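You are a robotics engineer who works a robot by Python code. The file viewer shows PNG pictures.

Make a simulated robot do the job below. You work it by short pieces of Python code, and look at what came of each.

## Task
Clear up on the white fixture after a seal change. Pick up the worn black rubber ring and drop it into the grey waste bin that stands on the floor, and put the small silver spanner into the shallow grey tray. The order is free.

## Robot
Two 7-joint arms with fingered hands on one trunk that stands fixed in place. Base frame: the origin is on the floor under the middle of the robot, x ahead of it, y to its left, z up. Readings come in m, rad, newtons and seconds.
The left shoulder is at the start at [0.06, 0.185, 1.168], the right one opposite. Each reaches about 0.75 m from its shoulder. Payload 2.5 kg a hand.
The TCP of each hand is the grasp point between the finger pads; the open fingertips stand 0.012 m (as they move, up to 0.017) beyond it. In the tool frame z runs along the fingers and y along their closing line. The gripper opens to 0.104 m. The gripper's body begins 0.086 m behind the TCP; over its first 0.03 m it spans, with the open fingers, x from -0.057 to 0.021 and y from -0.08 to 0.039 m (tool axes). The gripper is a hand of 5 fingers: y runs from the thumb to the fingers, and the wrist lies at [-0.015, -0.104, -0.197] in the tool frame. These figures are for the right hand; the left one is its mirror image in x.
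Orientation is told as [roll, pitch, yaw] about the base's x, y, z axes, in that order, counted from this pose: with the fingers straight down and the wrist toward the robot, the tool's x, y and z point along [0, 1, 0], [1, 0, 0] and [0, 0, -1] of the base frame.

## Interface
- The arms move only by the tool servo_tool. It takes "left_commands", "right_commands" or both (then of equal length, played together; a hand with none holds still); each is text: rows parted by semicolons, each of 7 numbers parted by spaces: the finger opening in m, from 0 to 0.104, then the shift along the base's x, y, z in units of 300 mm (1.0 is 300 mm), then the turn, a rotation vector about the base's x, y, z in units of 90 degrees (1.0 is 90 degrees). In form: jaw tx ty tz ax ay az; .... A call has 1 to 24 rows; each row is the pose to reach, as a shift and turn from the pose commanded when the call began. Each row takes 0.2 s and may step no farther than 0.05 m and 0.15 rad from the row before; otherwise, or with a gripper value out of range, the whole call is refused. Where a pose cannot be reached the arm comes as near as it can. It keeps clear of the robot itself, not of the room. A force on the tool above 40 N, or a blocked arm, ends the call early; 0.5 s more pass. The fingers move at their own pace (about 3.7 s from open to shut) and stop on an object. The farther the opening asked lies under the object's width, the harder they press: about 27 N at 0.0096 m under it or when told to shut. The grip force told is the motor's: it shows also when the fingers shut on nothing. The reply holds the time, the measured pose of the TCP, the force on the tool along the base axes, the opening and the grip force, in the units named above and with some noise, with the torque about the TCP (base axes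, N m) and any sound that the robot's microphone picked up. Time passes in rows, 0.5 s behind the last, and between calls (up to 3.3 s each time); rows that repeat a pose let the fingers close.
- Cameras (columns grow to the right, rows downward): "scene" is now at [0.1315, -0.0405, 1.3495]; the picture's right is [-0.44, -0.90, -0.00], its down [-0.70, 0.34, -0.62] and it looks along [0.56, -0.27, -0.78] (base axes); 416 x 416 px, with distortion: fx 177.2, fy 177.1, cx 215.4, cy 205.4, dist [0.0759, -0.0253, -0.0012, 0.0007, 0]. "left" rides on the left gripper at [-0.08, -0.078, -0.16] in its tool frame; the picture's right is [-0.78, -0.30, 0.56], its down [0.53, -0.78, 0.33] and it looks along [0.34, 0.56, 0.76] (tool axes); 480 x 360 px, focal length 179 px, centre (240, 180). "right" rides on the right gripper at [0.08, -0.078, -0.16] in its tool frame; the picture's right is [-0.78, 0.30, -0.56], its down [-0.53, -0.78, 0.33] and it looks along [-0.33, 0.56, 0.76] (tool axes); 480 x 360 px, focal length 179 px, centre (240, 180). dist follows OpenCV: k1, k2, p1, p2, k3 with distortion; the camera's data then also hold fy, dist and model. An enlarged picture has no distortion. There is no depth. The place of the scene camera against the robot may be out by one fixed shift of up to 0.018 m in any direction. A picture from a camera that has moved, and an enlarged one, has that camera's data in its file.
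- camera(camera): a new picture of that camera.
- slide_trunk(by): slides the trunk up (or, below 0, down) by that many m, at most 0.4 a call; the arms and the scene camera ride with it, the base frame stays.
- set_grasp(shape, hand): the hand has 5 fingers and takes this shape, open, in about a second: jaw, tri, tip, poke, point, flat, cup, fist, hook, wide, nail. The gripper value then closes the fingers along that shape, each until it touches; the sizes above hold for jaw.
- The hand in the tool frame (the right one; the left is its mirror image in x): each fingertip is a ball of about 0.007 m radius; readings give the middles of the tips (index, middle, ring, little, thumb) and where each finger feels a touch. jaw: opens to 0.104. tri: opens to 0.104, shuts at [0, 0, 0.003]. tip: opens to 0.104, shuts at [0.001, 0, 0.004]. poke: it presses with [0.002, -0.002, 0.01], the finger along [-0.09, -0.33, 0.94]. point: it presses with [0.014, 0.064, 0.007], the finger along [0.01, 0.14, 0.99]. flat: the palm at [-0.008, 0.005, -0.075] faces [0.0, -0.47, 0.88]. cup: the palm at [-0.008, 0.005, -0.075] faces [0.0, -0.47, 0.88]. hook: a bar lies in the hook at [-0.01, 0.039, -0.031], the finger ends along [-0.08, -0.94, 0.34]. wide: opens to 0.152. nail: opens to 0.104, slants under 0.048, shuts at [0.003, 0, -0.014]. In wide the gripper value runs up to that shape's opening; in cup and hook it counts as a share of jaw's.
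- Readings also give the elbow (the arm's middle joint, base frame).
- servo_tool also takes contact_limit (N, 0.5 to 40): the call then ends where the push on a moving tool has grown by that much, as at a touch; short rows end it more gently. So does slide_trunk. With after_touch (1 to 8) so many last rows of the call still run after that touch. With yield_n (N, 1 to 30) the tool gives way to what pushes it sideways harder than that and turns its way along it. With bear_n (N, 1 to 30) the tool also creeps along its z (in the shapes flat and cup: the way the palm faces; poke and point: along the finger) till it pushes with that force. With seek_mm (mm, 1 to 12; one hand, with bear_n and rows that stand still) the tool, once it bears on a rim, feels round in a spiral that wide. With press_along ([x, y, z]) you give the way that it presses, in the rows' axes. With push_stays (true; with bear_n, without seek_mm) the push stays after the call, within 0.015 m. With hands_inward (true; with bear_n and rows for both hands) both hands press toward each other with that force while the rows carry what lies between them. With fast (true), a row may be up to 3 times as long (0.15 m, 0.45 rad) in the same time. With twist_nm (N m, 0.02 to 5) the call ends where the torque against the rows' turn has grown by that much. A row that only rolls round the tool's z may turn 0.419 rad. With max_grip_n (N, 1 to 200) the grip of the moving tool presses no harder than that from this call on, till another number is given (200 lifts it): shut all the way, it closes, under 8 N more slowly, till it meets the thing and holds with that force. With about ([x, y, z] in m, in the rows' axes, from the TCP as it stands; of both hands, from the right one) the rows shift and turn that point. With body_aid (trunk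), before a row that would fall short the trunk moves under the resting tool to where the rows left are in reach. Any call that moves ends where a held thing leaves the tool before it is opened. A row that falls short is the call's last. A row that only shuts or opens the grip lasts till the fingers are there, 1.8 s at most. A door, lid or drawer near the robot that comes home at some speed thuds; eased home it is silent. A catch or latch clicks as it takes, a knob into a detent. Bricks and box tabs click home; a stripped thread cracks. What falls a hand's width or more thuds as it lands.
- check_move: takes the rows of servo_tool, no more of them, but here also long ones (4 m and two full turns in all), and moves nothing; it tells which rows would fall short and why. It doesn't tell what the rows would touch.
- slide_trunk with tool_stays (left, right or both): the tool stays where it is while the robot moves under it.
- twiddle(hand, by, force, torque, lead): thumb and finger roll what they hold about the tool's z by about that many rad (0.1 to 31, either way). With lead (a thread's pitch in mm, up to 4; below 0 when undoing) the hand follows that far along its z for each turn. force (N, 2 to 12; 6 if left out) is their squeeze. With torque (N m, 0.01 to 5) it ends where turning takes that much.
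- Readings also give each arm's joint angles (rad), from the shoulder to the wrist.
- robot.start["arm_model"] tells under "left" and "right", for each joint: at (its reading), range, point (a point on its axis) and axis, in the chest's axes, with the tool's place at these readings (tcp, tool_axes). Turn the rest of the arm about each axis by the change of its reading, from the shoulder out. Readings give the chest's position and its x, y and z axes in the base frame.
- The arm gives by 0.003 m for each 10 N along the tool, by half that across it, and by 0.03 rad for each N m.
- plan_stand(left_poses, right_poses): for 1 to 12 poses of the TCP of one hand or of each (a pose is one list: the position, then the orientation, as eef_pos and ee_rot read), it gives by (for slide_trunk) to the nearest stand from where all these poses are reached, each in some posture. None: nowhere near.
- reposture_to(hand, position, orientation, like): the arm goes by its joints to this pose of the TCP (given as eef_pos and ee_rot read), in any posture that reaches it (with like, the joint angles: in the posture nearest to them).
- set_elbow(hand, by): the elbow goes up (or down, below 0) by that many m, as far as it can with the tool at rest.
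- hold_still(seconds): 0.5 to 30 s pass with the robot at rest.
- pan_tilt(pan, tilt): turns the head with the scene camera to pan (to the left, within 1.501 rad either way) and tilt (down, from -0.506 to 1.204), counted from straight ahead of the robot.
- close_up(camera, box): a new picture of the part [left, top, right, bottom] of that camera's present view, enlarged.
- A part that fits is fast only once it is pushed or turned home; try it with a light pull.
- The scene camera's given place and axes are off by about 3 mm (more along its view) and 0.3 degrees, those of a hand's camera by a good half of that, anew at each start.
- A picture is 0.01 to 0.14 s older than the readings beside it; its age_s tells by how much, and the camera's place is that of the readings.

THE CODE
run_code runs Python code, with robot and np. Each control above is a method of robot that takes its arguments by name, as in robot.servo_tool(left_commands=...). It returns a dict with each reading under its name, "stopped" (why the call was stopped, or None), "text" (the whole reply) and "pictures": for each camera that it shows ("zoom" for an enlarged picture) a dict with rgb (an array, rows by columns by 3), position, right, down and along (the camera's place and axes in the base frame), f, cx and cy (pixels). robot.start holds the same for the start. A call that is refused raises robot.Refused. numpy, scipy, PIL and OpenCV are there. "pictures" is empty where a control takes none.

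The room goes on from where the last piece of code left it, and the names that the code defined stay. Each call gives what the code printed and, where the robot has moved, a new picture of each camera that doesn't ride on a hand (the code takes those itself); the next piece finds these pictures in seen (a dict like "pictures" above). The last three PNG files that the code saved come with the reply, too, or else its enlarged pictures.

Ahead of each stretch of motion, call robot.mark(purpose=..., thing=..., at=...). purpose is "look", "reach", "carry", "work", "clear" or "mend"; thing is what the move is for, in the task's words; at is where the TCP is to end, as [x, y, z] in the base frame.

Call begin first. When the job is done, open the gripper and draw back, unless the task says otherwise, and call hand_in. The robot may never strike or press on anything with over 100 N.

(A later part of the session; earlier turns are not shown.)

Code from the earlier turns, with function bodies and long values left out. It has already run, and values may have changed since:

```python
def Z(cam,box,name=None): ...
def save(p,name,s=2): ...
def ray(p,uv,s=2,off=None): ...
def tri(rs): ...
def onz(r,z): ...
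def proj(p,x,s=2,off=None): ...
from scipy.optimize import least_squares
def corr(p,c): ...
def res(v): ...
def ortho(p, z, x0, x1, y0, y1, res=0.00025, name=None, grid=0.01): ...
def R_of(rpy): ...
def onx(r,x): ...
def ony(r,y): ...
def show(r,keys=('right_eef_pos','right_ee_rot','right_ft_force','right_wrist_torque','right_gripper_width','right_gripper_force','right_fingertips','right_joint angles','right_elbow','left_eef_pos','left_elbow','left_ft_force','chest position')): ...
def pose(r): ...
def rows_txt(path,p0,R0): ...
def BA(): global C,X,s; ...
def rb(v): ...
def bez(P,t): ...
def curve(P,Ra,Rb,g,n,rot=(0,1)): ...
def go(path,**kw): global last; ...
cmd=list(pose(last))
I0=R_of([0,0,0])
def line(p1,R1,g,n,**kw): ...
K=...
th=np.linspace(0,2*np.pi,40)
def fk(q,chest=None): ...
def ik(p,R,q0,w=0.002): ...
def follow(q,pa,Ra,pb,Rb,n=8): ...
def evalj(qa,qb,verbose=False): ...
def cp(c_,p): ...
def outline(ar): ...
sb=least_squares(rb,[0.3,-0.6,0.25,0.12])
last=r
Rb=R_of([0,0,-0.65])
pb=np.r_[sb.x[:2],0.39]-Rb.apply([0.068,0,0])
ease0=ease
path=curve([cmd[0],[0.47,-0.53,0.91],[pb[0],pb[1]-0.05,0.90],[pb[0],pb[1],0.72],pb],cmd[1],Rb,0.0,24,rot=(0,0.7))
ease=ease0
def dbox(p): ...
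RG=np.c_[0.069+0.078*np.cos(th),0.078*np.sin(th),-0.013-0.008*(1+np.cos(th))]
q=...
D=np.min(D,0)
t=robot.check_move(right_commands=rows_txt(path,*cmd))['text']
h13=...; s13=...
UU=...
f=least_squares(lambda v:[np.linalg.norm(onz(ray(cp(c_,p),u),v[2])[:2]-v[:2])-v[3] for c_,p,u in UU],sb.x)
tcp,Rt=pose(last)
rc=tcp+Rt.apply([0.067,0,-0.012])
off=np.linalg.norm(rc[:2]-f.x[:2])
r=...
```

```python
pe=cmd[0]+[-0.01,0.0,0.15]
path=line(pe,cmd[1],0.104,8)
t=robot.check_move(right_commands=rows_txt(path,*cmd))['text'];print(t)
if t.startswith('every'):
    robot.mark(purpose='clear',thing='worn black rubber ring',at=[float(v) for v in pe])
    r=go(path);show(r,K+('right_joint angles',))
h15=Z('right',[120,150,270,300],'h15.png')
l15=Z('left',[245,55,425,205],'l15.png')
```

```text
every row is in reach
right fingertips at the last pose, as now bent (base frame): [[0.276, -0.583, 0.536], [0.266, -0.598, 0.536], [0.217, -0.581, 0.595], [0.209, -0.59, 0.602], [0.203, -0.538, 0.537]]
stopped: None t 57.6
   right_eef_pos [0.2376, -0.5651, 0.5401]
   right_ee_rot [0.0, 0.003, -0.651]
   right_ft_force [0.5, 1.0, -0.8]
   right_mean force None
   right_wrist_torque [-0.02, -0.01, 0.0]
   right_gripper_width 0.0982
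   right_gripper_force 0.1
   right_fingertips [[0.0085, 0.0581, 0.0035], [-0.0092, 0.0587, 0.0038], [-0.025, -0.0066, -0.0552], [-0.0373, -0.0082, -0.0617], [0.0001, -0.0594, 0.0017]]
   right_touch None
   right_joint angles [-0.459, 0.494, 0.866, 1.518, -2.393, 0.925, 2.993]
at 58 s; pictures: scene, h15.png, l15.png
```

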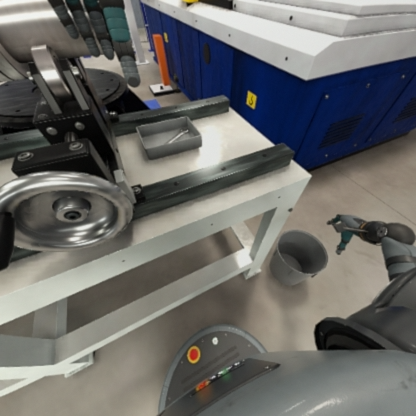

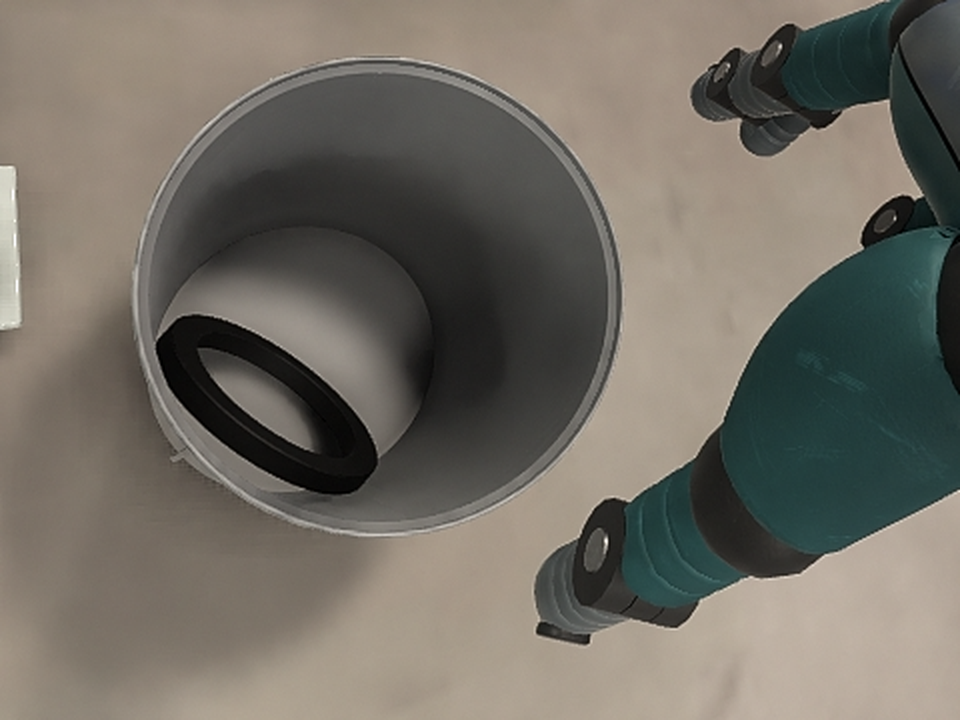

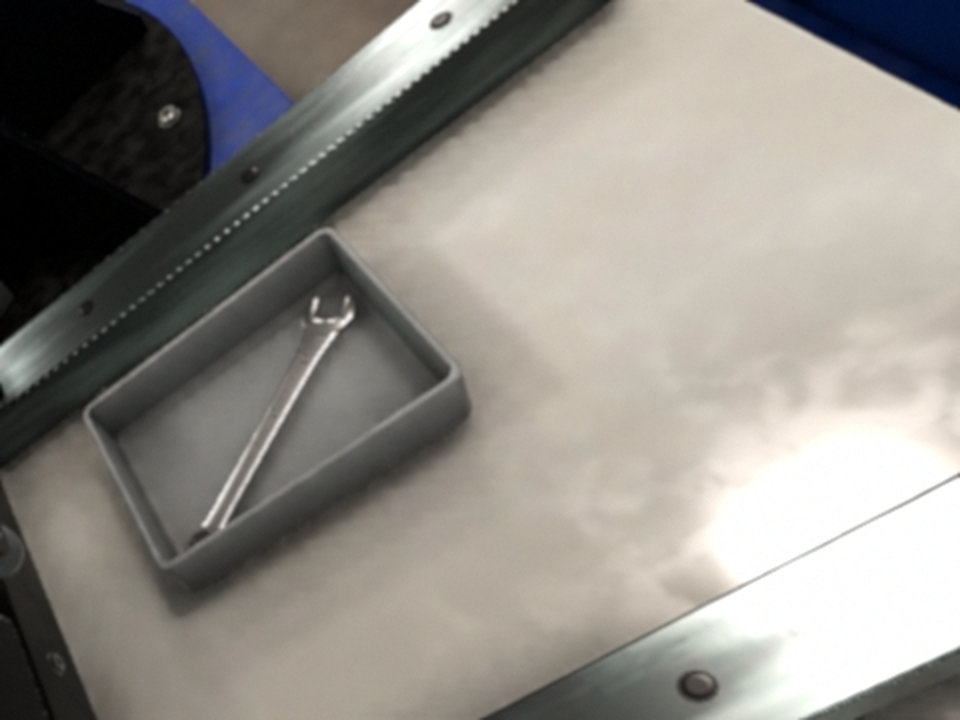

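Request:
hand_in()

```text
Handed in.
```

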